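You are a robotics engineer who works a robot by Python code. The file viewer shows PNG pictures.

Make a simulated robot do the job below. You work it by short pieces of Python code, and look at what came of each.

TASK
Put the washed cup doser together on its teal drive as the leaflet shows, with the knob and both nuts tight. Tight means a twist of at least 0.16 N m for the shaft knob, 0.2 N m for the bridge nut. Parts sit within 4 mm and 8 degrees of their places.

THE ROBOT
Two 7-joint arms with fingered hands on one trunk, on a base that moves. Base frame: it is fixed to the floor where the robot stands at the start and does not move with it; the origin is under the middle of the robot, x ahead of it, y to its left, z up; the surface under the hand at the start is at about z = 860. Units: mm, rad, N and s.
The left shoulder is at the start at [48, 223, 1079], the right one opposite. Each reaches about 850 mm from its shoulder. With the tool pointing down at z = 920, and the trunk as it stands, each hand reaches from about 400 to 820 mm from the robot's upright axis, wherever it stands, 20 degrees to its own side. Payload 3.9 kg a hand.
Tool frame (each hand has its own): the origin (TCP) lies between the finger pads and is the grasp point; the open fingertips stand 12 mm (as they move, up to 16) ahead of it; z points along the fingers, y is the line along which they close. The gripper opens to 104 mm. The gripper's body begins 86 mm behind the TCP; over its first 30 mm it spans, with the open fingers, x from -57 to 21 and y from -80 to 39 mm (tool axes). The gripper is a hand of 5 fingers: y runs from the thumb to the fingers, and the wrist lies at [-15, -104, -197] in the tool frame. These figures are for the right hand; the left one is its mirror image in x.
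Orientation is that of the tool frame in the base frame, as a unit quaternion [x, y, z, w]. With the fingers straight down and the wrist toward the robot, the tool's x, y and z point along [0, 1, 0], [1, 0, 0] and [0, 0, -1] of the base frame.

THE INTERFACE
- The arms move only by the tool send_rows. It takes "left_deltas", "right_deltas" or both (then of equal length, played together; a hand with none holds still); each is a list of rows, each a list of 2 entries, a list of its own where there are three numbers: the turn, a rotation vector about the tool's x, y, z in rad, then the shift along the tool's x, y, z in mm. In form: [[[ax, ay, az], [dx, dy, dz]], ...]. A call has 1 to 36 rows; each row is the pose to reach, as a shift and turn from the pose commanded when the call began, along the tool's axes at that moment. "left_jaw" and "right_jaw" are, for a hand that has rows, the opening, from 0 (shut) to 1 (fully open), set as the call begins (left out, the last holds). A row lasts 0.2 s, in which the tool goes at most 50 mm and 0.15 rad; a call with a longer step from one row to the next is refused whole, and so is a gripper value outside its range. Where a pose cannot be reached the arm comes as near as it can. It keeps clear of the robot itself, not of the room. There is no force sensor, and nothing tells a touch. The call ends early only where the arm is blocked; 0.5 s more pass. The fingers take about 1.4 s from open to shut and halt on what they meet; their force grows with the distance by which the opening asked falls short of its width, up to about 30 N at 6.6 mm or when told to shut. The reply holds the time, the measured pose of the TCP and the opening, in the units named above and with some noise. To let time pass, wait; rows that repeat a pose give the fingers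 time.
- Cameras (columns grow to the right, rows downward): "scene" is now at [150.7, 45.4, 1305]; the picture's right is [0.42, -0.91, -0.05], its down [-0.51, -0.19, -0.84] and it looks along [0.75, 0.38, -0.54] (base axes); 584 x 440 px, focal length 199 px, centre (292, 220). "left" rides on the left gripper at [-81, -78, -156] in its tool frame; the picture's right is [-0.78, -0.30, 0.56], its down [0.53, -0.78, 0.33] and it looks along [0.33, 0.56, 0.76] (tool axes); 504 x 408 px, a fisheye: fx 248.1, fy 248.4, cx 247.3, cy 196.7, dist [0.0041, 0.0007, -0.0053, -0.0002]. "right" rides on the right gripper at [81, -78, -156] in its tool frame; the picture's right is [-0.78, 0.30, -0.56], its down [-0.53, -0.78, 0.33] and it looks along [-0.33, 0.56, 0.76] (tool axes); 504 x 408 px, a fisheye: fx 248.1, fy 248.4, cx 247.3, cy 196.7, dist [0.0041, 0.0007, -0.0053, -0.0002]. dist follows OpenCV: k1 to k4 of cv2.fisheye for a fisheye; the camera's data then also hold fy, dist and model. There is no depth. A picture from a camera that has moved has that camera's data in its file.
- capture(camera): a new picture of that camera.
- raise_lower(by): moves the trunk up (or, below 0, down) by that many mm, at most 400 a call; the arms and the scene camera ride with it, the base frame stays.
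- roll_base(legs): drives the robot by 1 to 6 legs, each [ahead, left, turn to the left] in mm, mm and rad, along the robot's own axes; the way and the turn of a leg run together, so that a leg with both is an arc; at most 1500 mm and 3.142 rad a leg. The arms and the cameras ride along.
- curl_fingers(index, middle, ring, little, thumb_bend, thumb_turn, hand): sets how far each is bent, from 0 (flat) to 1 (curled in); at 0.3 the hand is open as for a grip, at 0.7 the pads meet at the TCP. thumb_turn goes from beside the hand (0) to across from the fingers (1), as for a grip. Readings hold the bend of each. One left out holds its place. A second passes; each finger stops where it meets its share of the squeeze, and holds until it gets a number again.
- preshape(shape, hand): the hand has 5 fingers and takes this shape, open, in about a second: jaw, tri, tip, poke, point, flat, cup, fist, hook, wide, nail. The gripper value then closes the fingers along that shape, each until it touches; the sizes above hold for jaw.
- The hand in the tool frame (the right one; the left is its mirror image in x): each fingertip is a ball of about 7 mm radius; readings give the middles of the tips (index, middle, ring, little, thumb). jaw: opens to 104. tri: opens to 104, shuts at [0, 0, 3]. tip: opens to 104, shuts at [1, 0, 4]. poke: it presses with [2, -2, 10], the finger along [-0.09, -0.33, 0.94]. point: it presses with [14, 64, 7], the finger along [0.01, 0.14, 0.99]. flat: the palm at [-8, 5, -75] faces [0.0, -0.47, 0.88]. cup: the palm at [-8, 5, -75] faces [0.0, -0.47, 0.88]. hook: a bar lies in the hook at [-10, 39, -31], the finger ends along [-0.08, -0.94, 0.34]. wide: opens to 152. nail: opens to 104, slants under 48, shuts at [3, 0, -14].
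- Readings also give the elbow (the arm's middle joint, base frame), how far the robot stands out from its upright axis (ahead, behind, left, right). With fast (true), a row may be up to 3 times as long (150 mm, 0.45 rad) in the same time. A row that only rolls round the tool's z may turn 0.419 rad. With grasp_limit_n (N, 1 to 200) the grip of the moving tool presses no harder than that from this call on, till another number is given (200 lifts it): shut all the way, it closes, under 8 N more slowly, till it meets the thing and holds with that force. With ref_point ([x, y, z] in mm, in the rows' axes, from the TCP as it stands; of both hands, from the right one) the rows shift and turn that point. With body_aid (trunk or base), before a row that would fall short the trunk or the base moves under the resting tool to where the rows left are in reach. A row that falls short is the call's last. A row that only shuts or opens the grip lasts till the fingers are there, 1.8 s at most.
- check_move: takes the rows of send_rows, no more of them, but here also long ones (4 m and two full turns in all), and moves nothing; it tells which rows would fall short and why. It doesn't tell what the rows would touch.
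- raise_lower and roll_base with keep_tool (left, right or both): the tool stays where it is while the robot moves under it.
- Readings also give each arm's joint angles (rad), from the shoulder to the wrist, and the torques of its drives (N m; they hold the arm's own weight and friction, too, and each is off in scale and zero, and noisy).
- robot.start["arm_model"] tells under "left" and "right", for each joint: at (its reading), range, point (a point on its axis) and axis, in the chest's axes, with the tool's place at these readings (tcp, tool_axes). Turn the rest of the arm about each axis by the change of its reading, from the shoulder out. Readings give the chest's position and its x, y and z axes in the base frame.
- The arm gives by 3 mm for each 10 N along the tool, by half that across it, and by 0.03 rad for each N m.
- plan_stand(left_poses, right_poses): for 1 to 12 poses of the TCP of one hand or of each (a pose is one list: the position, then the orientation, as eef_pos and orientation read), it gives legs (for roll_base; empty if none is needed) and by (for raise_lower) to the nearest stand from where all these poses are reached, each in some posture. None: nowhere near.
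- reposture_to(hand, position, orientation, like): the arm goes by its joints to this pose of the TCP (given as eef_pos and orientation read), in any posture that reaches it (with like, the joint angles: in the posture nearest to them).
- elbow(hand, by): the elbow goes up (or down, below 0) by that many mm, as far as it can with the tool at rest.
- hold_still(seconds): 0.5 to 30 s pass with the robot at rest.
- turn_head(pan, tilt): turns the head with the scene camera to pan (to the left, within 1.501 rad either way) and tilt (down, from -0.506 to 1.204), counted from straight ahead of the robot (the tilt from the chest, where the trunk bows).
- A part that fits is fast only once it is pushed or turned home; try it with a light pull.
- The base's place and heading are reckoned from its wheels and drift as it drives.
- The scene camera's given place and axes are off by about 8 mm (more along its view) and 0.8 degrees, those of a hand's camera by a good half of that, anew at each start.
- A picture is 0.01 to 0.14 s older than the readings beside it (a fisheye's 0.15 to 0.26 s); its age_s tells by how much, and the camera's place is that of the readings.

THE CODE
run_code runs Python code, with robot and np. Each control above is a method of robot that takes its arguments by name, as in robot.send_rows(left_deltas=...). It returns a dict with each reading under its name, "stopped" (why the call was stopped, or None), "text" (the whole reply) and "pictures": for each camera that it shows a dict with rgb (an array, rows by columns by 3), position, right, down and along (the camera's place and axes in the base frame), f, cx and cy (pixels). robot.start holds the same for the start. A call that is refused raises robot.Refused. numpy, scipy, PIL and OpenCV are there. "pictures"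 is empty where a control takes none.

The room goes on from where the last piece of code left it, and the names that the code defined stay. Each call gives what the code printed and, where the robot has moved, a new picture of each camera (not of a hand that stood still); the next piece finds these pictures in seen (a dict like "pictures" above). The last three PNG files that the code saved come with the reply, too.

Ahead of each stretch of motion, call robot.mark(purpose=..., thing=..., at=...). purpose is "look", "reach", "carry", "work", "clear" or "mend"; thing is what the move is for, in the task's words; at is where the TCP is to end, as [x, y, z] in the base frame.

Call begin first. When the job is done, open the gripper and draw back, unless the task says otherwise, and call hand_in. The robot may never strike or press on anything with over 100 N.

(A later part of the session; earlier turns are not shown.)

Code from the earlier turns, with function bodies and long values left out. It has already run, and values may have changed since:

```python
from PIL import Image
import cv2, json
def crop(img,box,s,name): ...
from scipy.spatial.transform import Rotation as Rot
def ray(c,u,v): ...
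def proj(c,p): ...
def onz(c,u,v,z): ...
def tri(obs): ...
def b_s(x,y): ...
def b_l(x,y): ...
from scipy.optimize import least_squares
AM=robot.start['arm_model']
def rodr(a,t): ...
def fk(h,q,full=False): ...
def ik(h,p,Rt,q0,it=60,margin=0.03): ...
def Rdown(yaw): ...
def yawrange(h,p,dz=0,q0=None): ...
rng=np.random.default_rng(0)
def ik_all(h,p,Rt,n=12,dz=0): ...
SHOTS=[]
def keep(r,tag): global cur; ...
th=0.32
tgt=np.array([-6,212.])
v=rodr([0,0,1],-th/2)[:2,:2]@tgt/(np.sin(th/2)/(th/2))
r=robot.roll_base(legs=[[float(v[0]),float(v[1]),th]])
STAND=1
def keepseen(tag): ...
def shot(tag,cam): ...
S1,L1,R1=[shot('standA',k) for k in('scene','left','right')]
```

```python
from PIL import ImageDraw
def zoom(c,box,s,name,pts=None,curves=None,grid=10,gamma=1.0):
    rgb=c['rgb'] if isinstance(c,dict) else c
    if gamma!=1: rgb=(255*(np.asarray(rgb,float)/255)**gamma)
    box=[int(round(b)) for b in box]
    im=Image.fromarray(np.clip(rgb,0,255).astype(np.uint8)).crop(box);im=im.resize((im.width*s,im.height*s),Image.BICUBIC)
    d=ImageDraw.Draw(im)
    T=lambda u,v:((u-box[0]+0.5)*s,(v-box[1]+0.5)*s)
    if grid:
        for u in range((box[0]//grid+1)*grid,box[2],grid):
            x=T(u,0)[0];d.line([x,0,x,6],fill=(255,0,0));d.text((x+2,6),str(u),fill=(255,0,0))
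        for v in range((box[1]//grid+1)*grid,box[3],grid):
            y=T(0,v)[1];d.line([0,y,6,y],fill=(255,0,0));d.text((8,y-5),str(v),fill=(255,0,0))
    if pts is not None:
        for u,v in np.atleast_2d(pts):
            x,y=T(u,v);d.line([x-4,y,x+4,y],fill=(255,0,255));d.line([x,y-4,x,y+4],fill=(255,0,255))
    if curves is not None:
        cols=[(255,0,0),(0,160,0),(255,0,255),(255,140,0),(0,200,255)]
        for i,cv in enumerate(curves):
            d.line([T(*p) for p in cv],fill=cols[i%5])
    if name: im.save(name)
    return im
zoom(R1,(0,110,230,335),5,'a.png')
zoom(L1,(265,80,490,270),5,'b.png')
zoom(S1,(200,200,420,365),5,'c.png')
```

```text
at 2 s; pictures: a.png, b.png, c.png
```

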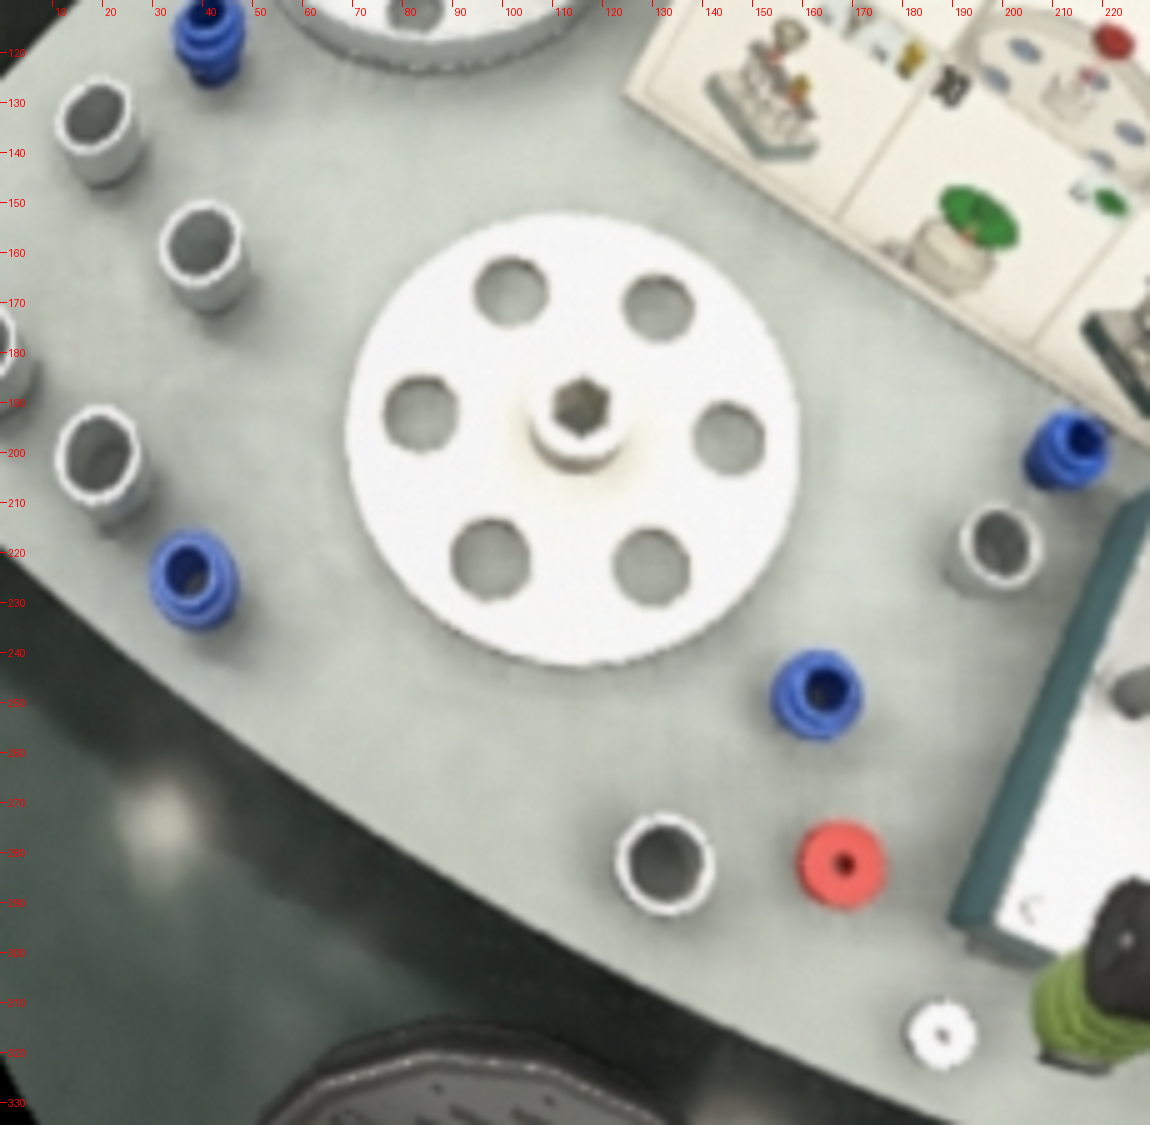

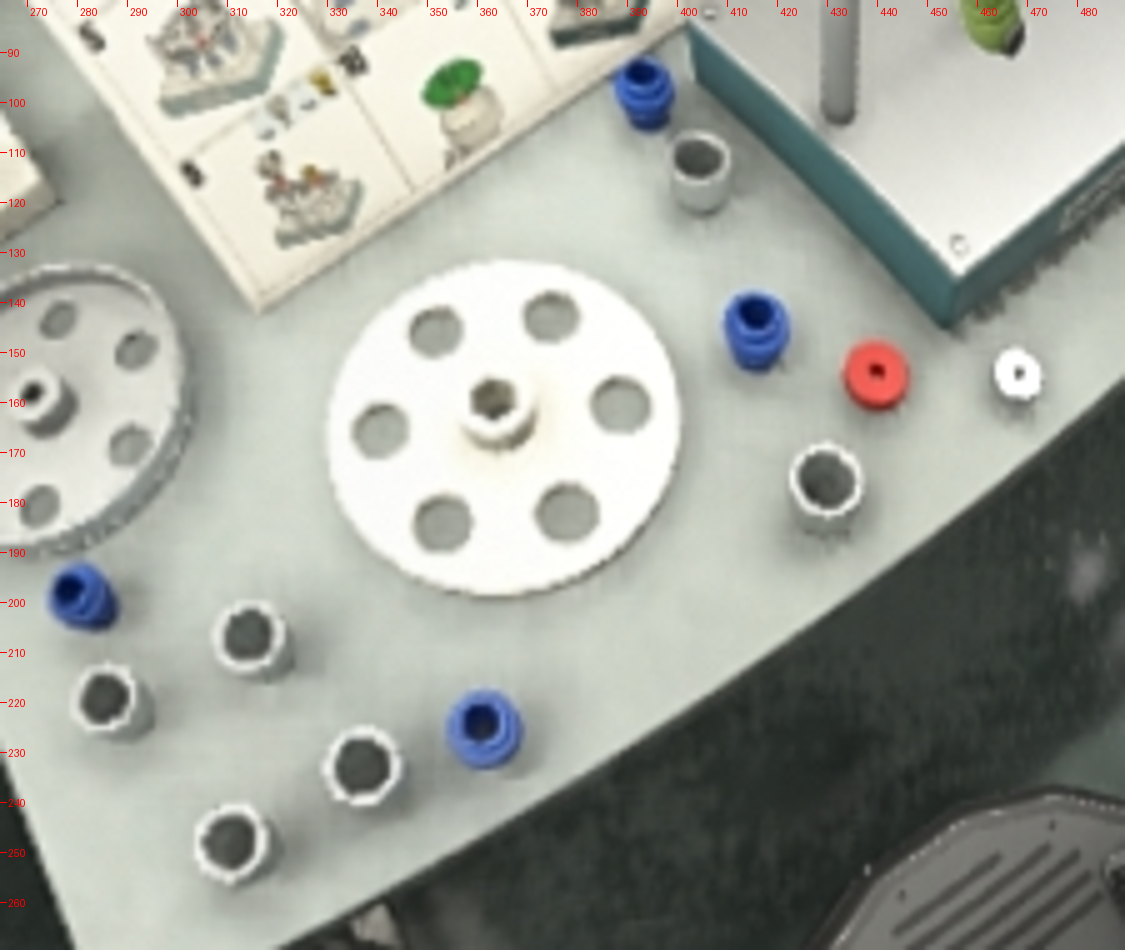

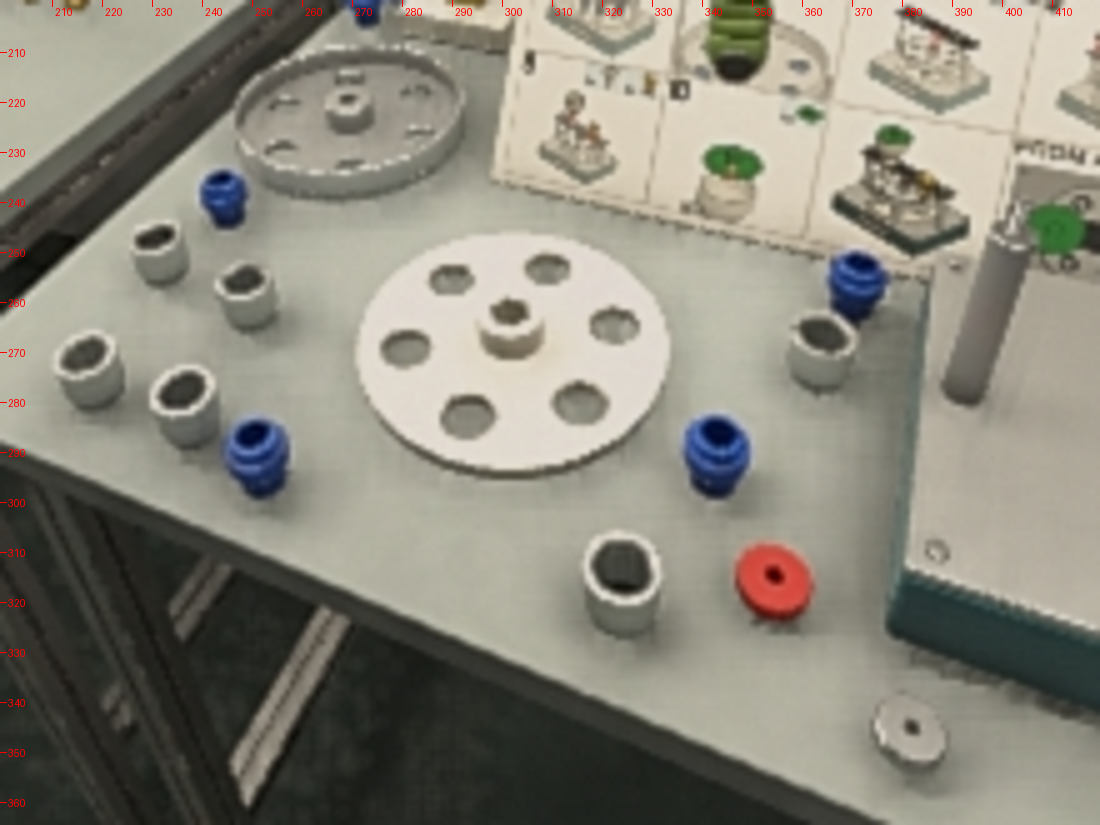

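```python
S0,L0,R0=[shot('start',k) for k in('scene','left','right')]
z5=lambda c,x0,y0,s:(lambda x,y:(c,x0+x/s-0.5,y0+y/s-0.5))
r1=z5(R1,0,110,5);l1=z5(L1,265,80,5);s1=z5(S1,200,200,5);s0=z5(S0,60,180,4);l0=z5(L0,150,170,5)
r1b=z5(R1,40,0,7);l1b=z5(L1,205,60,8);s0c=z5(S0,120,170,10);r0c=z5(R0,0,0,6);l0a=z5(L0,170,50,6)
OBS={
'red':[r1(845,864),l1(877,371),s1(774,574),s0(651,411),l0(891,400)],
'nut1':[r1(942,1035),l1(1019,373),s1(911,727),s0(713,472),l0(1049,365)],
'hub':[r1(581,406),l1(493,399),s1(510,311),s0(495,291),l0(524,500)],
'h1':[r1(511,290),l1(435,332),s1(451,280),s0(466,283),l0(481,423)],
'h2':[r1(659,307),l1(551,316),s1(547,268),s0(541,261),l0(581,393)],
'h3':[r1(729,438),l1(621,405),s1(614,325),s0(582,288),l0(650,479)],
'h4':[r1(652,566),l1(567,512),s1(580,402),s0(545,341)],
'h5':[r1(490,559),l1(442,523),s1(467,415),s0(458,369)],
'h6':[r1(420,413),l1(380,431),s1(405,348),s0(419,336)],
'g1':[r1(666,864),l1(827,479),s1(622,566),s0(535,430),l0(833,543)],
'g2':[r1(1001,546),l1(699,157),s1(824,332),s0(712,261),l0(693,205),r0c(175,787)],
'g3':[l1(230,843),s1(86,354),s0(125,398),l0(380,918)],
'g4':[r1(98,456),l1(361,765),s1(182,390),s0(210,403),l0(466,853)],
'g5':[r1(94,114),l1(104,698),s1(156,237),s0(206,299),l0(267,803)],
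'g6':[r1(201,242),l1(248,635),s1(243,278),s0(280,313),l0(360,743)],
'b1':[r1(825,689),l1(756,313),s1(718,434),s0(622,335),l0(749,380)],
'b2':[r1(187,570),l1(481,721),s1(255,436),s0(266,418),l0(547,817)],
'b3':[l1(69,587),s1(220,182),s0(276,250),l0(227,709)],
'b4':[r1(1083,436),l1(641,73),s1(859,265),r0c(285,645),l0a(634,860)],
'b5':[r1b(505,274),l1b(250,625),s0c(474,328)],
'b6':[r1b(594,228),l1b(219,546),s0c(540,275)],
'tray':[r1b(348,596),l1b(531,789),s1(348,100),s0c(402,530)],
'nut2':[r1b(716,205),l1b(201,451)],
'hop':[r1b(947,85),l1b(197,190)],
'yel':[r1b(743,290),l1b(350,402)],
'leafBL':[r1(624,92),l1(258,314),s1(493,182),s0c(690,628)],
'leafTL':[(R1,207.7,4.7),(L1,247,50),(S1,313,148),(S0,185.5,151.5)],
'cornFL':[r1(996,922),l1(957,277),s1(901,566),s0(707,378),l0(950,305)],
'screwFL':[r1(1033,909),l1(959,245),s1(936,551),s0(723,364),l0(942,268)],
'postL':[s1(1018,206),s0(745,140),(L0,292.5,176.5),r0c(233,648)],
'postR':[s0(1111,143),(L0,366.5,88),(R0,193,158)],
'shaft':[s0(924,190),(L0,337,139),(R0,112,144)],
}
def camcorr(c,x):
    # x: rotvec (cam axes), shift (cam axes)
    M=np.array([c['right'],c['down'],c['along']]).T
    U,_,Vt=np.linalg.svd(M);M=U@Vt
    M2=M@Rot.from_rotvec(x[:3]).as_matrix()
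    d=dict(c);d['position']=np.array(c['position'])+M@x[3:6];d['right'],d['down'],d['along']=M2.T
    return d
def movecam(c,b,pivot=np.zeros(3)):
    Rz=rodr([0,0,1],b[2]);d=dict(c)
    d['position']=Rz@(c['position']-pivot)+pivot+[b[0],b[1],0]
    for k in('right','down','along'):d[k]=Rz@c[k]
    return d
names=list(OBS);X0=np.array([tri(OBS[n])[0] for n in names])
ci={'scene':0,'left':1,'right':2}
def res(x):
    cc=x[:18].reshape(3,6);b=x[18:21];X=x[21:].reshape(-1,3)
    cams={}
    for c in(S0,L0,R0,S1,L1,R1):
        d=camcorr(c,cc[ci[c['cam']]])
        if c['stand']==0:d=movecam(d,b)
        cams[id(c)]=d
    o=[]
    for n,p in zip(names,X):
        for c,u,v in OBS[n]:o+=list((proj(cams[id(c)],p)-[u,v])/0.4)
    o+=list(cc[0,:3]/0.012)+list(cc[0,3:]/8)
    for k in(1,2):o+=list(cc[k,:3]/0.006)+list(cc[k,3:]/4)
    o+=list(b/[4,4,0.01])
    return np.array(o)
sol=least_squares(res,np.r_[np.zeros(21),X0.ravel()],loss='soft_l1',x_scale='jac')
x=sol.x;np.set_printoptions(precision=4);print(x[:18].reshape(3,6),x[18:21],np.sqrt(np.mean(sol.fun**2)));np.set_printoptions(precision=2)
PT=dict(zip(names,x[21:].reshape(-1,3)))
for n in names:print(n,PT[n])
cov=np.linalg.inv(sol.jac.T@sol.jac);print(np.sqrt(np.diag(cov))[:30])
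CC={k:x[:18].reshape(3,6)[i].copy() for k,i in ci.items()}
```

```text
[[-0.0134  0.0042  0.002  -3.2942  6.0778  0.642 ]
 [-0.0081  0.0051 -0.002  -7.0493 -1.693  -8.0646]
 [ 0.0045 -0.0022  0.0065 -0.7137  2.4914  7.0146]] [-1.6786  1.1539 -0.0066] 9.309651190607331
red [380.25 382.76 877.13]
nut1 [357.64 313.89 877.2 ]
hub [418.2  565.49 890.94]
h1 [422.73 605.52 887.03]
h2 [469.59 575.33 880.53]
h3 [435.49 505.27 899.  ]
h4 [405.67 507.96 870.26]
h5 [360.94 548.51 869.53]
h6 [373.74 606.23 871.03]
g1 [331.9  429.83 893.27]
g2 [507.16 424.17 895.76]
g3 [244.7 727.7 889.2]
g4 [264.77 661.31 891.29]
g5 [325.42 780.65 891.4 ]
g6 [337.6  703.98 892.47]
b1 [415.48 433.02 896.61]
b2 [270.22 606.54 894.78]
b3 [386.56 793.9  890.94]
b4 [567.93 432.43 897.73]
b5 [636.36 920.05 894.58]
b6 [683.59 932.7  896.85]
tray [511.38 804.78 887.9 ]
nut2 [775.8  962.49 868.24]
hop [776.6  870.39 993.99]
yel [686.9  842.98 930.28]
leafBL [527.03 674.85 863.65]
leafTL [ 664.12  716.39 1128.2 ]
cornFL [393.72 337.63 913.9 ]
screwFL [405.82 330.98 917.9 ]
postL [ 491.02  353.06 1031.55]
postR [ 561.83  129.51 1034.  ]
shaft [528.42 241.12 996.83]
[0.01 0.   0.   4.42 5.31 4.77 0.01 0.   0.   5.15 3.18 5.27 0.01 0.   0.01 3.23 4.25 6.34 2.31 3.84 0.   6.21 4.25 9.6  5.95 4.46 9.61 6.77 4.85 9.5 ]
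at 2 s; pictures: none, as the robot has not moved
```

```python
for n in('h1','h2','h3','h4','h5','h6'):OBS[n]=OBS[n][:3]
X0=np.array([tri(OBS[n])[0] for n in names])
sol=least_squares(res,np.r_[np.zeros(21),X0.ravel()],loss='soft_l1',x_scale='jac')
x=sol.x;np.set_printoptions(precision=4);print(x[:18].reshape(3,6),x[18:21],np.sqrt(np.mean(sol.fun**2)));np.set_printoptions(precision=2)
PT=dict(zip(names,x[21:].reshape(-1,3)))
i=0
for n in names:
    k=2*len(OBS[n]);print(n,PT[n],np.round(sol.fun[i:i+k]*0.4,1));i+=k
CC={k:x[:18].reshape(3,6)[i].copy() for k,i in ci.items()}
```

```text
[[-0.0144  0.0049  0.0015 -3.6901  5.7319  0.8776]
 [-0.0075  0.0065 -0.0023 -7.1228 -1.2755 -7.2024]
 [ 0.004  -0.0036  0.0064 -0.3296  2.5532  7.8881]] [-1.7773  1.3097 -0.0068] 8.01740401829791
red [380.23 382.6  876.98] [-0.   0.   0.  -0.2 -0.2  0.1 -0.1  0.   0.  -0.3]
nut1 [357.61 313.78 877.12] [ 0.2  0.3 -0.   0.1 -0.6 -0.1  0.1  0.1 -0.  -0.3]
hub [418.18 565.18 890.62] [-0.  -0.2  0.2 -0.3  0.2  0.2  0.1  0.3 -0.3  0.5]
h1 [392.79 580.5  987.17] [  0.7   0.2  -0.1   3.8  -0.2 -18.2]
h2 [458.04 570.26 903.15] [  0.2   2.4 -18.8   0.3   0.1  -2.8]
h3 [459.87 523.64 873.65] [ -0.2   0.6 -13.2 -17.7   0.    0.1]
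h4 [408.29 509.24 862.64] [ -0.5  -0.9   9.8 -20.7  -0.1   1.1]
h5 [363.59 551.26 859.63] [-0.5 -1.4 23.7 -0.7 -0.   1.4]
h6 [374.35 606.39 870.1 ] [-0.1 -0.7 12.4 18.4  0.5 -0.2]
g1 [331.92 429.66 893.09] [-0.2 -0.   0.1 -0.1  0.1  0.1 -0.  -0.1 -0.  -0.1]
g2 [507.11 423.95 895.48] [ 0.2 -0.2  0.3  0.  -0.3  0.5 -0.2 -0.5 -0.5  0.1  0.2  0.4]
g3 [244.84 727.28 888.78] [-0.1 -0.3  0.1  0.1 -0.   0.   0.   0.2]
g4 [264.89 660.96 890.9 ] [-0.2 -0.4  0.5  0.2  0.5  0.2  0.1 -0.1 -0.1  0.1]
g5 [325.55 780.3  890.84] [-0.1 -0.1  0.2  0.   0.1 -0.1 -0.   0.4 -0.2 -0.1]
g6 [337.71 703.59 891.99] [-0.2 -0.3  0.2 -0.1  0.5  0.1  0.1  0.3 -0.1  0.3]
b1 [415.44 432.83 896.45] [-0.  -0.1  0.1  0.1 -0.1  0.  -0.1 -0.2  0.2 -0.2]
b2 [270.28 606.28 894.48] [ 0.1 -0.  -0.   0.3  0.  -0.1 -0.4 -0.   0.1 -0.7]
b3 [386.68 793.32 890.44] [ 0.1  0.6  0.7  0.  -0.2  0.  -0.5 -0.3]
b4 [567.84 432.17 897.37] [ 0.1 -0.1 -0.2 -0.  -0.2 -0.3 -0.1  0.4  0.2 -0.2]
b5 [636.35 919.55 893.69] [-0.2  0.8 -0.5 -0.4  0.  -0.1]
b6 [683.58 932.17 896.04] [-0.3  0.4 -0.2 -0.3  0.1 -0.2]
tray [511.3  804.28 887.47] [-0.  -0.2  0.1  0.   0.3  0.  -0.1  0.2]
nut2 [773.77 960.37 869.18] [ 0.  -0.1  0.   0.1]
hop [775.8  869.45 993.7 ] [ 0.2 -0.2  0.2  0.4]
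yel [685.97 841.89 930.41] [ 0.1 -0.2  0.2  0.3]
leafBL [526.87 674.42 863.36] [-0.2  0.1  0.  -0.1 -0.1 -0.2  0.3 -0. ]
leafTL [ 664.24  716.17 1127.53] [-0.  -0.6  0.5  0.1 -0.2  0.5  0.4 -0.6]
cornFL [393.71 337.56 913.76] [-0.3  0.   0.  -0.2  0.5  0.3 -0.2  0.1 -0.8 -0.2]
screwFL [405.8  330.92 917.79] [ 0.1  0.  -0.  -0.  -0.4 -0.1  0.5 -0.2  0.5  0.3]
postL [ 491.18  353.06 1031.14] [ 0.4 -0.2 -0.8  0.  -0.8  0.3  0.4  0.5]
postR [ 561.32  129.47 1034.07] [-0.5 -0.  -0.1  0.2  0.5  0.1]
shaft [528.59 240.99 996.12] [ 0.2 -0.9 -0.7  0.1  0.   0.6]
at 2 s; pictures: none, as the robot has not moved
```

```python
H=[[OBS['h%d'%i][k] for i in range(1,7)] for k in range(3)]
for i in range(6):
    p=onz(camcorr(H[0][i][0],CC['right']),*H[0][i][1:],866);o=[H[0][i]]
    for k,cn in((1,'left'),(2,'scene')):
        o.append(min(H[k],key=lambda t:np.linalg.norm(onz(camcorr(t[0],CC[cn]),*t[1:],866)-p)))
    OBS['h%d'%(i+1)]=o
X0=np.array([tri(OBS[n])[0] for n in names])
sol=least_squares(res,np.r_[np.zeros(21),X0.ravel()],loss='soft_l1',x_scale='jac')
x=sol.x;np.set_printoptions(precision=4);print(x[:18].reshape(3,6),x[18:21],np.sqrt(np.mean(sol.fun**2)));np.set_printoptions(precision=2)
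PT=dict(zip(names,x[21:].reshape(-1,3)))
for n in names:print(n,PT[n])
CC={k:x[:18].reshape(3,6)[i].copy() for k,i in ci.items()}
for i in range(1,7):
    d=PT['h%d'%i]-PT['hub'];print(np.hypot(*d[:2]),np.degrees(np.arctan2(d[1],d[0])))
d=PT['postL']-PT['postR'];print(np.linalg.norm(d),np.degrees(np.arctan2(d[1],d[0])))
zoom(R0,(15,95,205,255),6,'a.png');zoom(L0,(280,80,420,235),7,'b.png');zoom(S1,(375,235,584,400),5,'c.png')
```

```text
[[-0.0136  0.0041  0.0016 -3.1287  6.1685  0.5138]
 [-0.0079  0.0062 -0.002  -6.9021 -1.608  -7.7473]
 [ 0.004  -0.002   0.0055 -0.6704  2.3632  6.8187]] [-1.5822  1.1543 -0.0066] 0.6962576290145283
red [380.12 382.32 877.16]
nut1 [357.49 313.45 877.35]
hub [418.   565.03 890.89]
h1 [431.46 624.56 868.89]
h2 [474.31 583.29 871.81]
h3 [461.74 524.7  871.9 ]
h4 [405.29 506.71 871.2 ]
h5 [360.42 546.74 871.98]
h6 [373.31 605.54 870.99]
g1 [331.79 429.4  893.23]
g2 [506.97 423.78 895.8 ]
g3 [244.58 726.98 889.17]
g4 [264.64 660.77 891.2 ]
g5 [325.21 779.89 891.45]
g6 [337.41 703.32 892.47]
b1 [415.36 432.61 896.59]
b2 [270.05 606.07 894.74]
b3 [386.3  792.92 891.03]
b4 [567.64 432.02 897.82]
b5 [635.4  918.74 894.77]
b6 [682.5  931.27 897.19]
tray [510.75 803.81 888.25]
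nut2 [772.65 959.53 870.27]
hop [773.4  867.99 995.49]
yel [684.52 840.92 931.88]
leafBL [526.54 674.19 863.93]
leafTL [ 663.28  715.8  1128.2 ]
cornFL [393.61 337.25 913.93]
screwFL [405.71 330.6  917.96]
postL [ 490.81  352.78 1031.58]
postR [ 561.62  129.34 1034.12]
shaft [528.12 240.83 996.95]
61.03034618744802 77.2557040138675
59.19775337805285 17.969937541268624
59.496885331788974 -42.67228483086374
59.68965702594157 -102.29309215442694
60.41550990847342 -162.3781839064785
60.313042945953804 137.80783278241853
234.40855015002052 107.58376585664512
at 2 s; pictures: a.png, b.png, c.png
```

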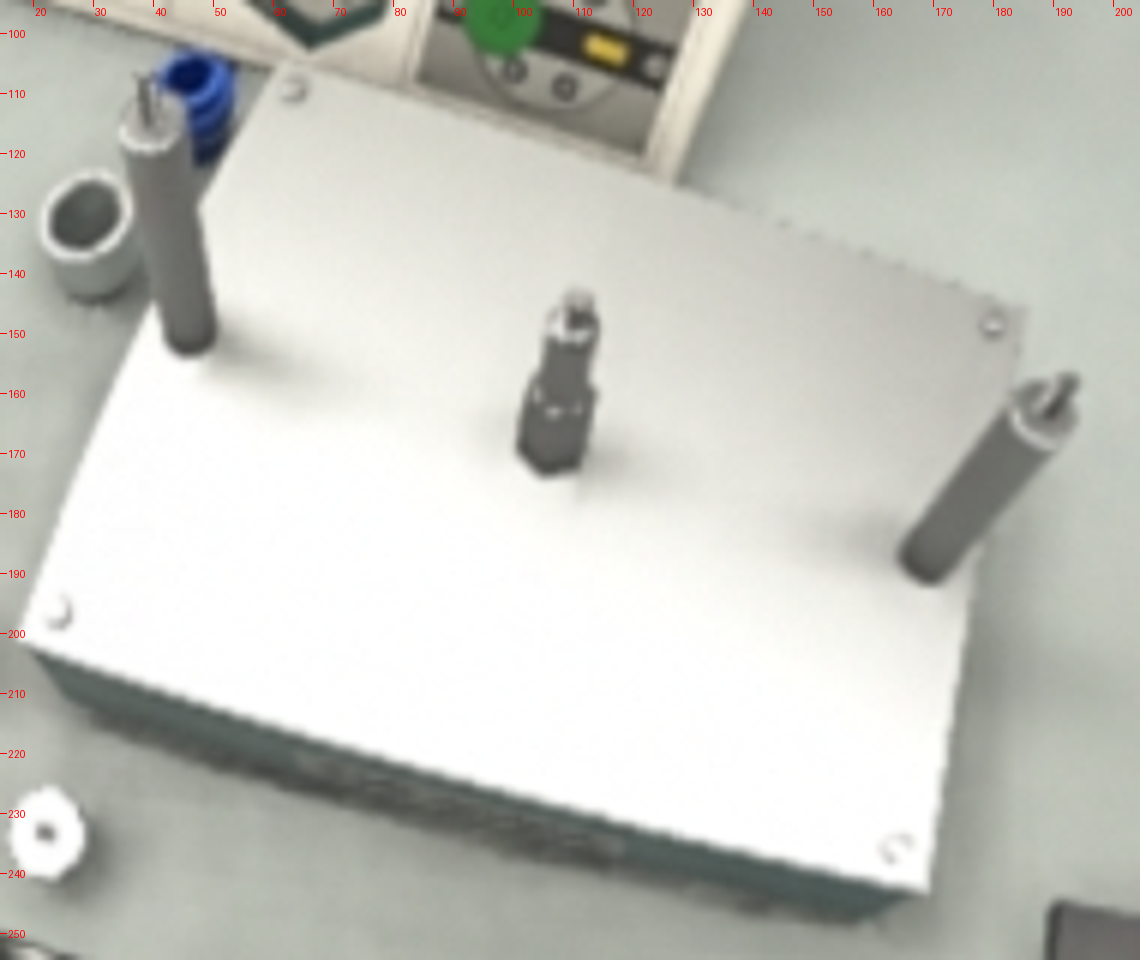

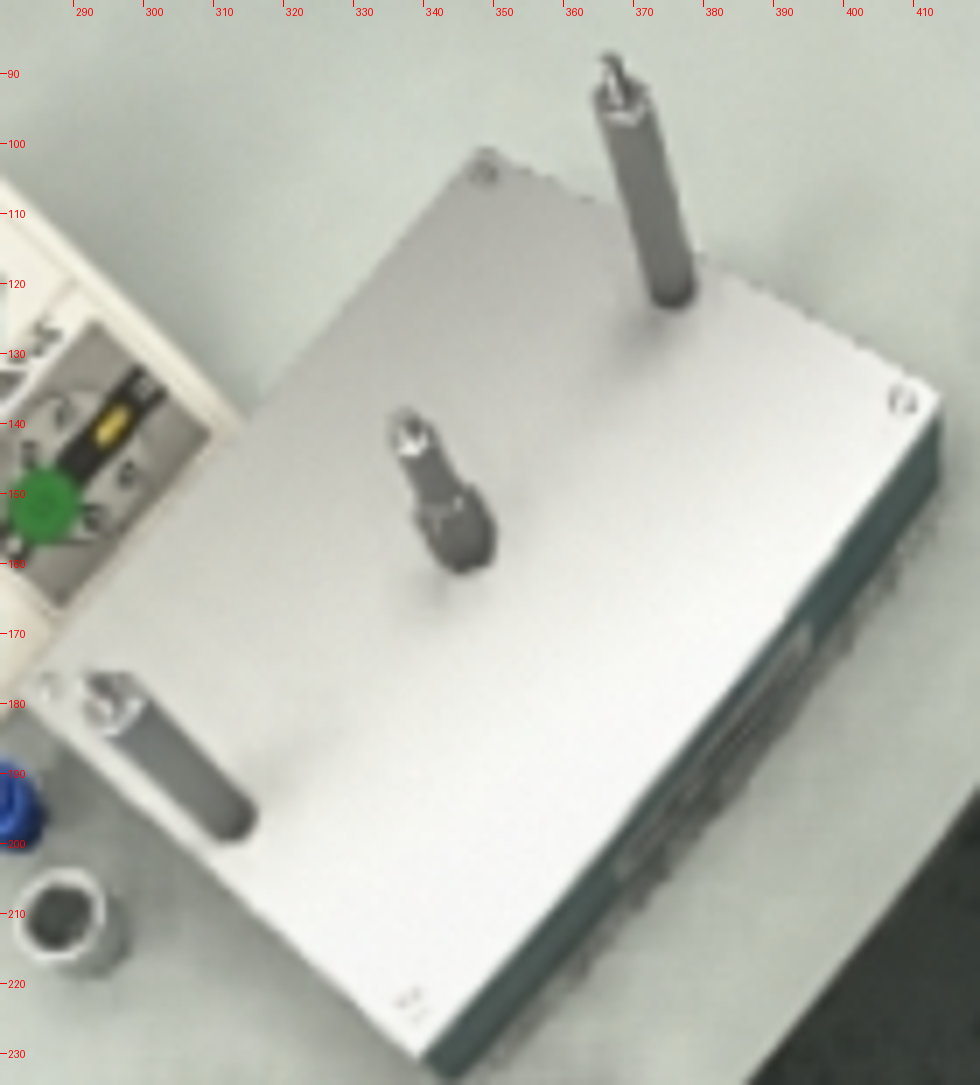

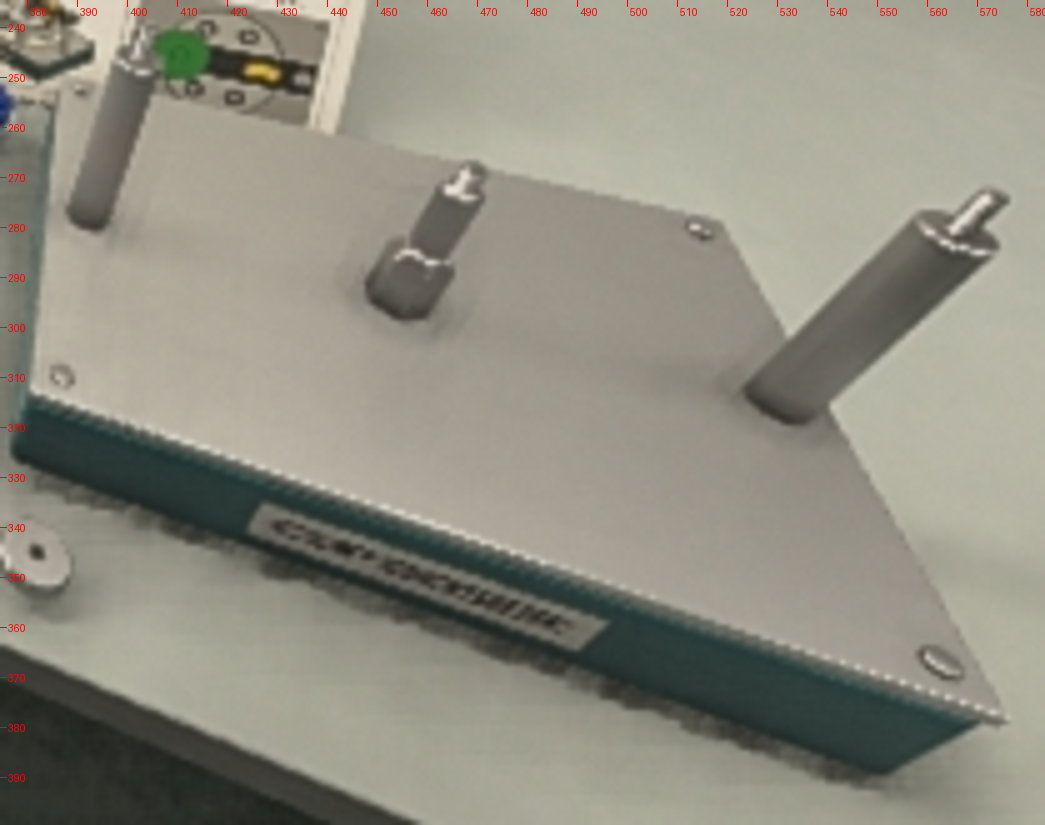

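```python
from scipy.spatial.transform import Slerp
TH=np.radians(17.6)     # table normal
NA=np.array([np.cos(TH),np.sin(TH),0]);NB=np.array([-np.sin(TH),np.cos(TH),0]);NZ=np.array([0,0,1.])
def RT(yawdeg,pitch=0,roll=0):
    # fingers down, yaw from the table normal; pitch lifts the fingers forward
    return Rdown(TH+np.radians(yawdeg))@rodr([1,0,0],-np.radians(pitch))@rodr([0,1,0],np.radians(roll))
def pose(h):
    return np.array(cur[h+'_eef_pos']),Rot.from_quat(cur[h+'_orientation']).as_matrix()
def yawof(R): return np.degrees(np.arctan2(R[1,1],R[0,1])-TH)
def path(p0,R0,wps,vmax=42,wmax=0.125,blend=35,n=None,ease=True):
    # wps: list of (pos,R or None); returns list of poses, corners rounded
    Ps=[np.array(p0,float)];Rs=[R0]
    for w in wps:
        Ps.append(np.array(w[0],float));Rs.append(w[1] if w[1] is not None else Rs[-1])
    seg=[]
    for i in range(len(Ps)-1):
        ang=np.linalg.norm(Rot.from_matrix(Rs[i].T@Rs[i+1]).as_rotvec())
        seg.append(max(np.linalg.norm(Ps[i+1]-Ps[i])/vmax,ang/wmax,1e-4))
    T=np.r_[0,np.cumsum(seg)];sl=Slerp(T,Rot.from_matrix(np.array(Rs)))
    Pa=np.array(Ps)
    def lin(t): return np.array([np.interp(t,T,Pa[:,k]) for k in range(3)])
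    def posat(t):
        for i in range(1,len(T)-1):
            b=min(blend/vmax,seg[i-1]/2,seg[i]/2)
            if b>0 and abs(t-T[i])<b:
                u=(t-T[i]+b)/(2*b);return (1-u)**2*lin(T[i]-b)+2*u*(1-u)*Pa[i]+u*u*lin(T[i]+b)
        return lin(t)
    tot=T[-1]
    def weights(n):
        w=np.ones(n)
        if ease and n>=4: w[0]=0.5;w[-1]=0.3;w[-2]=0.7
        elif ease and n==3: w[0]=0.7;w[-1]=0.5
        return w
    if n is None:
        n=1
        while weights(n).sum()<tot-1e-9:n+=1
    w=weights(n);ts=np.minimum(np.cumsum(w)/w.sum()*tot,tot)
    return [(posat(t),sl(t).as_matrix()) for t in ts]
def torows(p0,R0,poses):
    return [[[float(a) for a in Rot.from_matrix(R0.T@R).as_rotvec()],[float(a) for a in R0.T@(p-p0)]] for p,R in poses]
def plan(left=None,right=None,**kw):
    D={h:w for h,w in(('left',left),('right',right)) if w is not None}
    n=max(len(path(*pose(h),w,**kw)) for h,w in D.items())
    kw=dict(kw);kw['n']=n
    return {h+'_deltas':torows(*pose(h),path(*pose(h),w,**kw)) for h,w in D.items()}
def brief(r,hs=('left',)):
    if r.get('stopped'):print('STOPPED',r['stopped'])
    for h in hs:
        p,R=pose(h);print(h,p,'yaw %.1f'%yawof(R),'z',np.round(R[:,2],3).tolist(),'gap',r[h+'_finger_gap'],'q',r[h+'_joint angles'],'t',r['clock'])
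def send(tag,rows,**kw):
    r=robot.send_rows(**rows,**kw);keep(r,tag);brief(r,[k[:-7] for k in rows]);return r
SH=np.array([526.5,241,0])
def tab(a,b,z): return SH+a*NA+b*NB+z*NZ
RPARK=(tab(0,-275,970),RT(30,20))
hub=PT['hub']
rows=plan(left=[(np.array([hub[0],hub[1],990]),RT(-10))],right=[(tab(-40,-150,1160),RT(15,10)),RPARK])
print(len(rows['left_deltas']));c=robot.check_move(**rows);print(c['text'] if isinstance(c,dict) else c)
```

```text
16
right hand would fall short: row 13, 14, 15, 16 (row 13: joint 7 at its end (1 is at the shoulder); short by 23.0 mm and 0.035 rad; another posture of the arm reaches the last pose; with body_aid the robot looks for a place from which the rows are in reach)
left fingertips at the last pose, as now bent (base frame): [[477.0, 568.0, 989.0], [476.0, 585.0, 988.0], [475.0, 602.0, 992.0], [470.0, 616.0, 1011.0], [360.0, 558.0, 990.0]]
right fingertips at the last pose, as now bent (base frame): [[643.0, 25.0, 987.0], [657.0, 14.0, 986.0], [668.0, 2.0, 990.0], [674.0, -15.0, 1007.0], [573.0, -61.0, 947.0]]
at 2 s; pictures: scene
```

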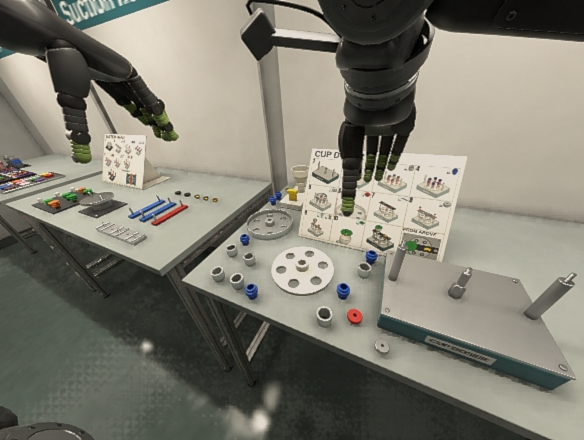

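```python
def chest():
    return np.array(cur['chest position']),np.array(cur['chest axes']).T
def ikw(h,p,R,q0,it=80,dz=0):
    cp,cr=chest();return ik(h,cr.T@(np.array(p)-[0,0,dz]-cp),cr.T@R,q0,it)
def elbow_of(h,q,dz=0):
    cp,cr=chest();return cr@fk(h,q,True)[2][3]+cp+[0,0,dz]
def margin(h,q):
    rg=np.array(AM[h]['range']);return np.minimum(q-rg[:,0],rg[:,1]-q)
def sols(h,p,R,n=16,dz=0):
    rg=np.array(AM[h]['range']);out=[]
    for i in range(n):
        q,e=ikw(h,p,R,rng.uniform(rg[:,0],rg[:,1])*0.75,60,dz)
        if e<3e-3:out.append(q)
    out.sort(key=lambda q:-margin(h,q).min());return out
for h,p,R in [('right',*RPARK),('right',tab(0,0,1000),RT(20)),('left',tab(0,0,950),RT(-40)),('left',np.array([418,565,885]),RT(-10))]:
    print(h,p)
    for q in sols(h,p,R):print('  ',q,'elbow',elbow_of(h,q).round(),'m %.2f'%margin(h,q).min())
```

```text
right [609.65 -21.13 970.  ]
   [ 1.15  1.51 -0.87  1.75  1.92 -0.79 -0.42] elbow [ 242. -289. 1072.] m 0.76
   [ 1.68  1.53 -1.42  1.75  1.95 -0.76 -0.43] elbow [ 241. -290. 1081.] m 0.76
   [-0.16  1.69  0.31  1.75  2.12 -0.64 -0.52] elbow [ 238. -289. 1118.] m 0.74
   [-0.44  1.64  0.65  1.75  2.03 -0.7  -0.47] elbow [ 239. -290. 1100.] m 0.71
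   [-0.66  1.63  0.88  1.75  2.01 -0.72 -0.46] elbow [ 240. -290. 1093.] m 0.49
   [ 0.65  0.84  0.28  1.75  1.31 -1.52 -0.38] elbow [ 301. -188.  902.] m 0.49
   [-0.07  2.13 -0.18  1.75  0.1   0.41  1.77] elbow [ 245. -240. 1241.] m 0.44
   [ 0.7   0.73  0.36  1.75  1.21 -1.64 -0.42] elbow [ 315. -157.  887.] m 0.36
   [ 0.83  0.5   0.51  1.75  0.98 -1.88 -0.55] elbow [345. -88. 874.] m 0.13
   [2.66 0.28 2.45 1.75 1.51 1.09 0.89] elbow [ 323.  -29. 1324.] m 0.12
   [-0.23  2.49 -0.41  1.75  1.03  0.64  1.07] elbow [ 274. -151. 1311.] m 0.07
   [ 0.88  0.43  0.56  1.75  0.9  -1.95 -0.6 ] elbow [354. -65. 875.] m 0.06
   [ 0.89  0.42  0.58  1.75  0.87 -1.97 -0.61] elbow [356. -60. 876.] m 0.04
   [-1.12  1.61  1.37  1.75 -1.17  0.74  2.7 ] elbow [ 241. -290. 1086.] m 0.03
   [-1.12  1.62  1.37  1.75  1.97 -0.74 -0.44] elbow [ 241. -290. 1086.] m 0.03
right [ 526.5  241.  1000. ]
   [ 1.65  0.74 -1.12  1.91 -1.93  1.52 -2.39] elbow [ 414. -109. 1075.] m 0.49
   [ 1.43  0.62 -0.81  1.91  1.07 -1.73  0.66] elbow [ 419.  -77. 1019.] m 0.28
   [ 1.39  0.59 -0.75  1.91  1.03 -1.77  0.64] elbow [ 419.  -68. 1007.] m 0.24
   [ 1.32  0.51 -0.63  1.91  0.95 -1.86  0.58] elbow [417. -47. 984.] m 0.15
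   [-0.72  2.43  1.03  1.91  1.58 -0.91  0.87] elbow [ 361. -120. 1243.] m 0.14
   [ 1.28  0.46 -0.57  1.91  0.9  -1.91  0.54] elbow [415. -34. 972.] m 0.10
   [ 1.27  0.45 -0.56  1.91  0.89 -1.92  0.53] elbow [415. -31. 969.] m 0.09
   [-0.54  2.54  0.78  1.91 -1.43  0.72 -2.29] elbow [ 337. -100. 1287.] m 0.03
left [526.5 241.  950. ]
   [ 1.72  0.1  -1.37  1.49 -1.99  1.27 -2.43] elbow [ 279.  547. 1088.] m 0.50
   [ 1.54  0.04 -1.14  1.49  0.97 -1.45  0.61] elbow [ 281.  529. 1033.] m 0.44
   [ 1.52  0.03 -1.12  1.49  0.95 -1.46  0.6 ] elbow [ 281.  527. 1028.] m 0.43
   [ 1.42 -0.03 -0.98  1.49  0.83 -1.56  0.52] elbow [280. 508. 998.] m 0.37
   [ 1.14 -0.31 -0.56  1.49  0.35 -1.8   0.17] elbow [262. 413. 929.] m 0.09
   [ 1.1  -0.37 -0.49  1.49  0.26 -1.82  0.09] elbow [257. 393. 923.] m 0.03
   [ 1.1  -0.37 -0.49  1.49  0.26 -1.82  0.09] elbow [257. 393. 923.] m 0.03
   [ 1.1  -0.37 -0.49  1.49  0.26 -1.82  0.09] elbow [257. 393. 923.] m 0.03
   [ 1.1  -0.37 -0.49  1.49  0.26 -1.82  0.09] elbow [257. 393. 923.] m 0.03
left [418 565 885]
   [ 1.63  1.01 -1.48  2.03  1.05 -1.2   0.92] elbow [  70.  747. 1068.] m 0.48
   [ 1.25  0.93 -1.    2.03  0.96 -1.41  0.79] elbow [ 75. 735. 998.] m 0.48
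   [ 0.97  0.76 -0.61  2.03  0.82 -1.62  0.62] elbow [ 89. 700. 927.] m 0.39
   [-0.84  2.27  0.83  2.03  1.17 -0.8   1.16] elbow [  78.  723. 1193.] m 0.30
   [-0.81  2.29  0.77  2.03  1.17 -0.77  1.18] elbow [  80.  719. 1202.] m 0.27
   [ 0.82  0.51 -0.33  2.03  0.62 -1.81  0.39] elbow [112. 643. 869.] m 0.19
   [-0.98  2.21  1.01  2.03  1.15 -0.91  1.1 ] elbow [  74.  735. 1162.] m 0.18
   [ 0.79  0.42 -0.25  2.03  0.55 -1.87  0.31] elbow [121. 620. 854.] m 0.14
   [ 2.45  0.75 -2.53  2.03  1.19 -0.65  1.25] elbow [  87.  699. 1235.] m 0.03
   [-1.12  2.16  1.19  2.03 -2.02  1.   -2.1 ] elbow [  71.  742. 1134.] m 0.03
at 2 s; pictures: none, as the robot has not moved
```

```python
def fkw(h,q):
    cp,cr=chest();p,R,pts,_=fk(h,q,True);return cr@p+cp,cr@R,(cr@pts.T).T+cp
def totab(p): d=np.array(p)-SH;return np.array([d@NA,d@NB,d[2]])
def swing(h,q1):
    q0=np.array(cur[h+'_joint angles'])
    for t in np.linspace(0,1,9):
        p,R,pts=fkw(h,q0+(q1-q0)*t);print('  %.2f'%t,totab(p).round(),'z',(np.array([NA,NB,NZ])@R[:,2]).round(2),'elb',totab(pts[3]).round(),'wr',totab(pts[5]).round())
for tgt in [RPARK,(tab(-30,-290,1050),RT(30,20))]:
    qR,e=ikw('right',*tgt,[1.3,1.2,-0.9,1.75,1.7,-1.0,-0.4]);print(qR,e);swing('right',qR)
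qL,e=ikw('left',np.array([hub[0],hub[1],1010]),RT(-10),[1.4,1.0,-1.1,2.0,1.0,-1.3,0.85]);print(qL,e);swing('left',qL)
print('leaflet',totab(PT['leafBL']),totab(PT['leafTL']),'hub',totab(hub))
```

```text
[ 1.13  1.51 -0.85  1.75  1.92 -0.79 -0.41] 2.9467725551046406e-05
  0.00 [ -89.  207. 1168.] z [ 0.  0. -1.] elb [-219. -101. 1291.] wr [-194.  191. 1365.]
  0.12 [-137.  240. 1169.] z [-0.48  0.49 -0.73] elb [-195. -159. 1247.] wr [-134.  117. 1356.]
  0.25 [-147.  237. 1248.] z [-0.64  0.77 -0.05] elb [-188. -216. 1196.] wr [ -85.   37. 1328.]
  0.38 [ -84.  171. 1338.] z [-0.31  0.72  0.62] elb [-199. -268. 1146.] wr [ -51.  -44. 1288.]
  0.50 [  26.   51. 1365.] z [0.31 0.41 0.86] elb [-227. -315. 1102.] wr [ -36. -125. 1241.]
  0.62 [ 121.  -88. 1300.] z [0.83 0.04 0.56] elb [-270. -354. 1070.] wr [ -41. -200. 1195.]
  0.75 [ 151. -202. 1174.] z [ 0.98 -0.17 -0.07] elb [-322. -386. 1052.] wr [ -62. -268. 1156.]
  0.88 [ 102. -265. 1046.] z [ 0.75 -0.1  -0.65] elb [-378. -408. 1053.] wr [ -96. -326. 1130.]
  1.00 [  -0. -275.  970.] z [ 0.3   0.17 -0.94] elb [-431. -419. 1072.] wr [-136. -371. 1120.]
[ 1.29  1.56 -0.77  1.74  1.96 -1.01 -0.36] 0.00012076810768115113
  0.00 [ -89.  207. 1168.] z [ 0.  0. -1.] elb [-219. -101. 1291.] wr [-194.  191. 1365.]
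  0.12 [-139.  244. 1184.] z [-0.47  0.52 -0.72] elb [-198. -161. 1252.] wr [-140.  114. 1366.]
  0.25 [-150.  237. 1282.] z [-0.61  0.79 -0.01] elb [-194. -219. 1207.] wr [ -96.   30. 1349.]
  0.38 [ -87.  157. 1388.] z [-0.27  0.69  0.67] elb [-207. -272. 1162.] wr [ -67.  -55. 1321.]
  0.50 [  21.   19. 1423.] z [0.33 0.31 0.89] elb [-235. -320. 1121.] wr [ -56. -139. 1285.]
  0.62 [ 109. -130. 1362.] z [ 0.82 -0.09  0.56] elb [-278. -360. 1090.] wr [ -63. -218. 1250.]
  0.75 [ 132. -242. 1240.] z [ 0.96 -0.25 -0.08] elb [-330. -391. 1072.] wr [ -87. -287. 1221.]
  0.88 [  78. -292. 1119.] z [ 0.74 -0.13 -0.66] elb [-387. -411. 1070.] wr [-123. -344. 1203.]
  1.00 [ -30. -290. 1050.] z [ 0.3   0.17 -0.94] elb [-444. -421. 1084.] wr [-166. -386. 1200.]
[ 1.63  0.9  -1.04  1.95  1.22 -1.57  0.77] 1.661460163837627e-06
  0.00 [-204.  496. 1250.] z [ 0.  0. -1.] elb [-515.  625. 1257.] wr [-309.  510. 1447.]
  0.12 [-194.  546. 1211.] z [ 0.02 -0.11 -0.99] elb [-517.  651. 1208.] wr [-302.  570. 1405.]
  0.25 [-175.  574. 1163.] z [ 0.01 -0.2  -0.98] elb [-506.  669. 1159.] wr [-284.  609. 1356.]
  0.38 [-148.  577. 1115.] z [-0.   -0.26 -0.97] elb [-480.  679. 1115.] wr [-252.  623. 1307.]
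  0.50 [-114.  556. 1073.] z [-0.03 -0.29 -0.96] elb [-443.  680. 1080.] wr [-213.  612. 1266.]
  0.62 [ -79.  517. 1041.] z [-0.06 -0.28 -0.96] elb [-398.  672. 1057.] wr [-172.  576. 1235.]
  0.75 [ -47.  464. 1021.] z [-0.08 -0.23 -0.97] elb [-349.  656. 1048.] wr [-137.  521. 1218.]
  0.88 [ -22.  403. 1012.] z [-0.06 -0.13 -0.99] elb [-300.  632. 1054.] wr [-113.  451. 1210.]
  1.00 [  -5.  342. 1010.] z [ 0.  0. -1.] elb [-256.  601. 1073.] wr [-106.  375. 1207.]
leaflet [131.02 412.9  863.93] [ 273.94  411.22 1128.2 ] hub [ -5.45 341.67 890.89]
at 2 s; pictures: none, as the robot has not moved
```

```python
def quat(R): return [float(a) for a in Rot.from_matrix(R).as_quat()]
def fl(p): return [round(float(a),2) for a in p]
pR=tab(-40,-300,1170)
qR,e=ikw('right',pR,RT(30,20),[1.5,1.2,-0.9,1.75,1.7,-1.2,-0.3]);print(qR,e);swing('right',qR)
robot.mark(purpose='clear',thing='drive',at=fl(RPARK[0]))
try:
    r=robot.reposture_to(hand='right',position=fl(pR),orientation=quat(RT(30,20)),like=fl(qR));keep(r,'rp');brief(r,['right']);print(r['text'])
except robot.Refused as e: print('refused',e)
```

```text
[ 1.7   1.33 -0.71  1.52  1.81 -1.46 -0.24] 0.000149508878564381
  0.00 [ -89.  207. 1168.] z [ 0.  0. -1.] elb [-219. -101. 1291.] wr [-194.  191. 1365.]
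  0.12 [-141.  264. 1212.] z [-0.42  0.56 -0.71] elb [-206. -152. 1267.] wr [-155.  122. 1385.]
  0.25 [-157.  261. 1343.] z [-0.56  0.83  0.02] elb [-203. -202. 1238.] wr [-122.   46. 1392.]
  0.38 [-101.  169. 1482.] z [-0.27  0.64  0.72] elb [-210. -249. 1207.] wr [ -98.  -35. 1389.]
  0.50 [   1.   10. 1541.] z [0.29 0.15 0.95] elb [-226. -292. 1175.] wr [ -86. -117. 1378.]
  0.62 [  91. -152. 1490.] z [ 0.76 -0.28  0.58] elb [-253. -331. 1146.] wr [ -87. -197. 1362.]
  0.75 [ 119. -262. 1369.] z [ 0.92 -0.39 -0.09] elb [-288. -364. 1122.] wr [-104. -272. 1345.]
  0.88 [  70. -302. 1245.] z [ 0.72 -0.16 -0.68] elb [-330. -390. 1104.] wr [-134. -340. 1329.]
  1.00 [ -40. -300. 1170.] z [ 0.3   0.17 -0.94] elb [-377. -408. 1093.] wr [-176. -396. 1320.]
refused it found no way there; nothing moved
at 2 s; pictures: scene
```

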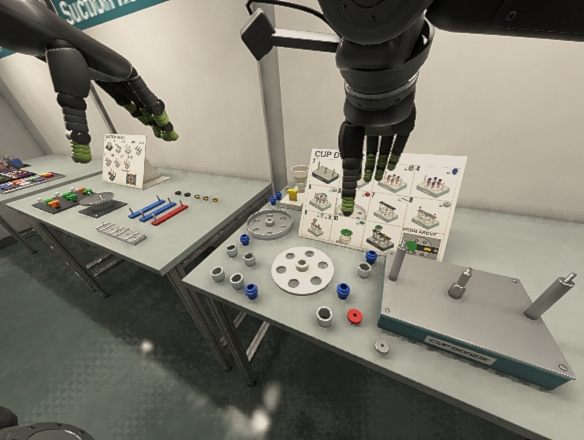

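```python
def mount(cam):
    c=shot('standA',cam);R=c[cam+'_R'];p=c[cam+'_p']
    return R.T@(c['position']-p),R.T@np.array([c['right'],c['down'],c['along']]).T
MOUNT={h:mount(h) for h in('left','right')};print(MOUNT)
def vcam(h,p,R):
    c=dict(shot('standA',h));m=MOUNT[h];c['position']=p+R@m[0];c['right'],c['down'],c['along']=(R@m[1]).T;return c
poly=np.array([(245,165),(320,130),(370,145),(440,200),(504,210),(504,408),(400,380),(385,335),(340,277),(290,297),(215,330),(198,305),(253,262),(285,212),(295,200)],np.float32)
pts=np.array([tab(a,b,z) for a,b in((85,0),(-85,0),(0,85),(0,-85)) for z in(915,1000)])
best=[]
q0=np.array([1.5,0.9,-1.0,1.8,-1.6,1.2,-2.6])
for i in range(2500):
    yaw,pit,rol=rng.uniform(-25,30),rng.uniform(0,40),rng.uniform(-40,40)
    az=np.radians(rng.uniform(45,70));el=np.radians(rng.uniform(25,35));d=rng.uniform(300,370)
    cp=tab(-d*np.cos(el)*np.cos(az),-d*np.cos(el)*np.sin(az),935+d*np.sin(el))
    R=RT(yaw,pit,rol);p=cp-R@MOUNT['right'][0];c=vcam('right',p,R);uv=proj(c,pts)
    if max(cv2.pointPolygonTest(poly,(float(u),float(v)),True) for u,v in uv)>-8:continue
    if np.hypot(uv[:,0]-247,uv[:,1]-197).max()>255 or uv.min()<8:continue
    tips=np.array([totab(p+R@np.array(t)) for t in cur['right_fingertips']])
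    if tips[:,1].max()>-195 or tips[:,2].min()<930:continue
    q,e=ikw('right',p,R,q0,40)
    if e<3e-3:best.append((margin('right',q).min(),yaw,pit,rol,np.degrees(az),np.degrees(el),d,totab(p),q,uv.mean(0)))
best.sort(key=lambda b:-b[0])
for b in best[:12]:print(np.round(b[:7],1),b[7].round(),b[8],b[9].round())
print(len(best))
```

```text
{'left': (array([ -81.11,  -76.02, -155.56]), array([[-0.78,  0.53,  0.34],
       [-0.29, -0.78,  0.55],
       [ 0.56,  0.33,  0.76]])), 'right': (array([  80.01,  -77.52, -155.94]), array([[-0.78, -0.54, -0.33],
       [ 0.3 , -0.78,  0.56],
       [-0.56,  0.33,  0.76]]))}
[  0.4   5.3  24.4  20.   46.4  28.9 314. ] [ -46. -207.  960.] [ 1.09  1.72 -1.01  2.15 -1.67  0.37 -2.63] [ 90. 134.]
[  0.3  -4.9  24.3  34.8  48.6  34.6 360.8] [ -53. -212. 1013.] [ 1.14  1.8  -0.99  2.14 -1.33  0.32 -2.68] [ 91. 208.]
[  0.3  -0.4   7.3  24.9  47.8  32.6 354.8] [-102. -229.  962.] [ 1.19  1.82 -1.    2.15 -1.34  0.7  -2.69] [ 98. 112.]
[  0.3  -2.1   2.5  24.3  46.9  29.6 362.7] [-131. -242.  943.] [ 1.19  1.89 -1.06  2.18 -1.3   0.71 -2.71] [96. 81.]
[  0.3 -11.4   4.1  38.   48.   30.6 364.6] [-116. -219.  954.] [ 1.14  1.92 -1.09  2.22 -1.26  0.48 -2.53] [ 92. 146.]
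[  0.3   2.4  18.   23.8  46.5  32.3 346.8] [ -74. -217.  978.] [ 1.15  1.79 -0.99  2.16 -1.41  0.51 -2.73] [ 97. 141.]
[  0.3  -3.4  12.9  37.4  54.9  30.6 321.2] [ -43. -202.  947.] [ 1.03  1.67 -0.98  2.03 -1.26  0.43 -2.74] [ 88. 167.]
[  0.3   0.3  13.7  30.7  49.3  32.1 339.6] [ -71. -206.  964.] [ 1.11  1.75 -0.99  2.12 -1.29  0.51 -2.75] [104. 147.]
[  0.2   0.2  27.9  23.3  45.4  25.8 351.1] [ -71. -236.  970.] [ 1.1   1.88 -1.11  2.19 -1.48  0.18 -2.78] [ 79. 142.]
[  0.2   4.4   4.2  29.6  58.3  33.5 314.6] [ -49. -209.  940.] [ 1.13  1.56 -0.94  1.93 -1.3   0.8  -2.78] [ 94. 124.]
[  0.2  -4.9  10.2  36.9  46.2  28.8 362.8] [-111. -209.  953.] [ 1.15  1.9  -1.13  2.21 -1.12  0.4  -2.81] [112. 140.]
[  0.2  -3.5  23.4  34.7  51.9  30.  333.1] [ -37. -212.  973.] [ 1.06  1.72 -1.02  2.07 -1.28  0.26 -2.82] [ 80. 185.]
41
at 2 s; pictures: none, as the robot has not moved
```

```python
for i in range(4):
    r=robot.capture(camera='left');c=r['pictures']['left'] if 'pictures' in r else r
    print(r.get('left_eef_pos'),r.get('left_orientation'),c['position'],np.round(c['along'],4).tolist(),r.get('clock'))
RPARK=(tab(-70,-220,975),RT(0,14,28))
rows=plan(right=[(tab(-90,-130,1150),RT(0,8,15)),RPARK])
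c=robot.check_move(**rows);print(len(rows['right_deltas']),c['text'])
```

```text
None None [ 132.3  553.1 1402.7] [0.4259, 0.4897, -0.7608] None
None None [ 132.3  553.1 1402.7] [0.4259, 0.4897, -0.7608] None
None None [ 132.3  553.1 1402.7] [0.4259, 0.4897, -0.7608] None
None None [ 132.3  553.1 1402.7] [0.4259, 0.4897, -0.7608] None
15 every row is in reach
right fingertips at the last pose, as now bent (base frame): [[578.0, 34.0, 989.0], [586.0, 21.0, 980.0], [592.0, 6.0, 976.0], [594.0, -17.0, 985.0], [472.0, -5.0, 958.0]]
at 2 s; pictures: scene
```

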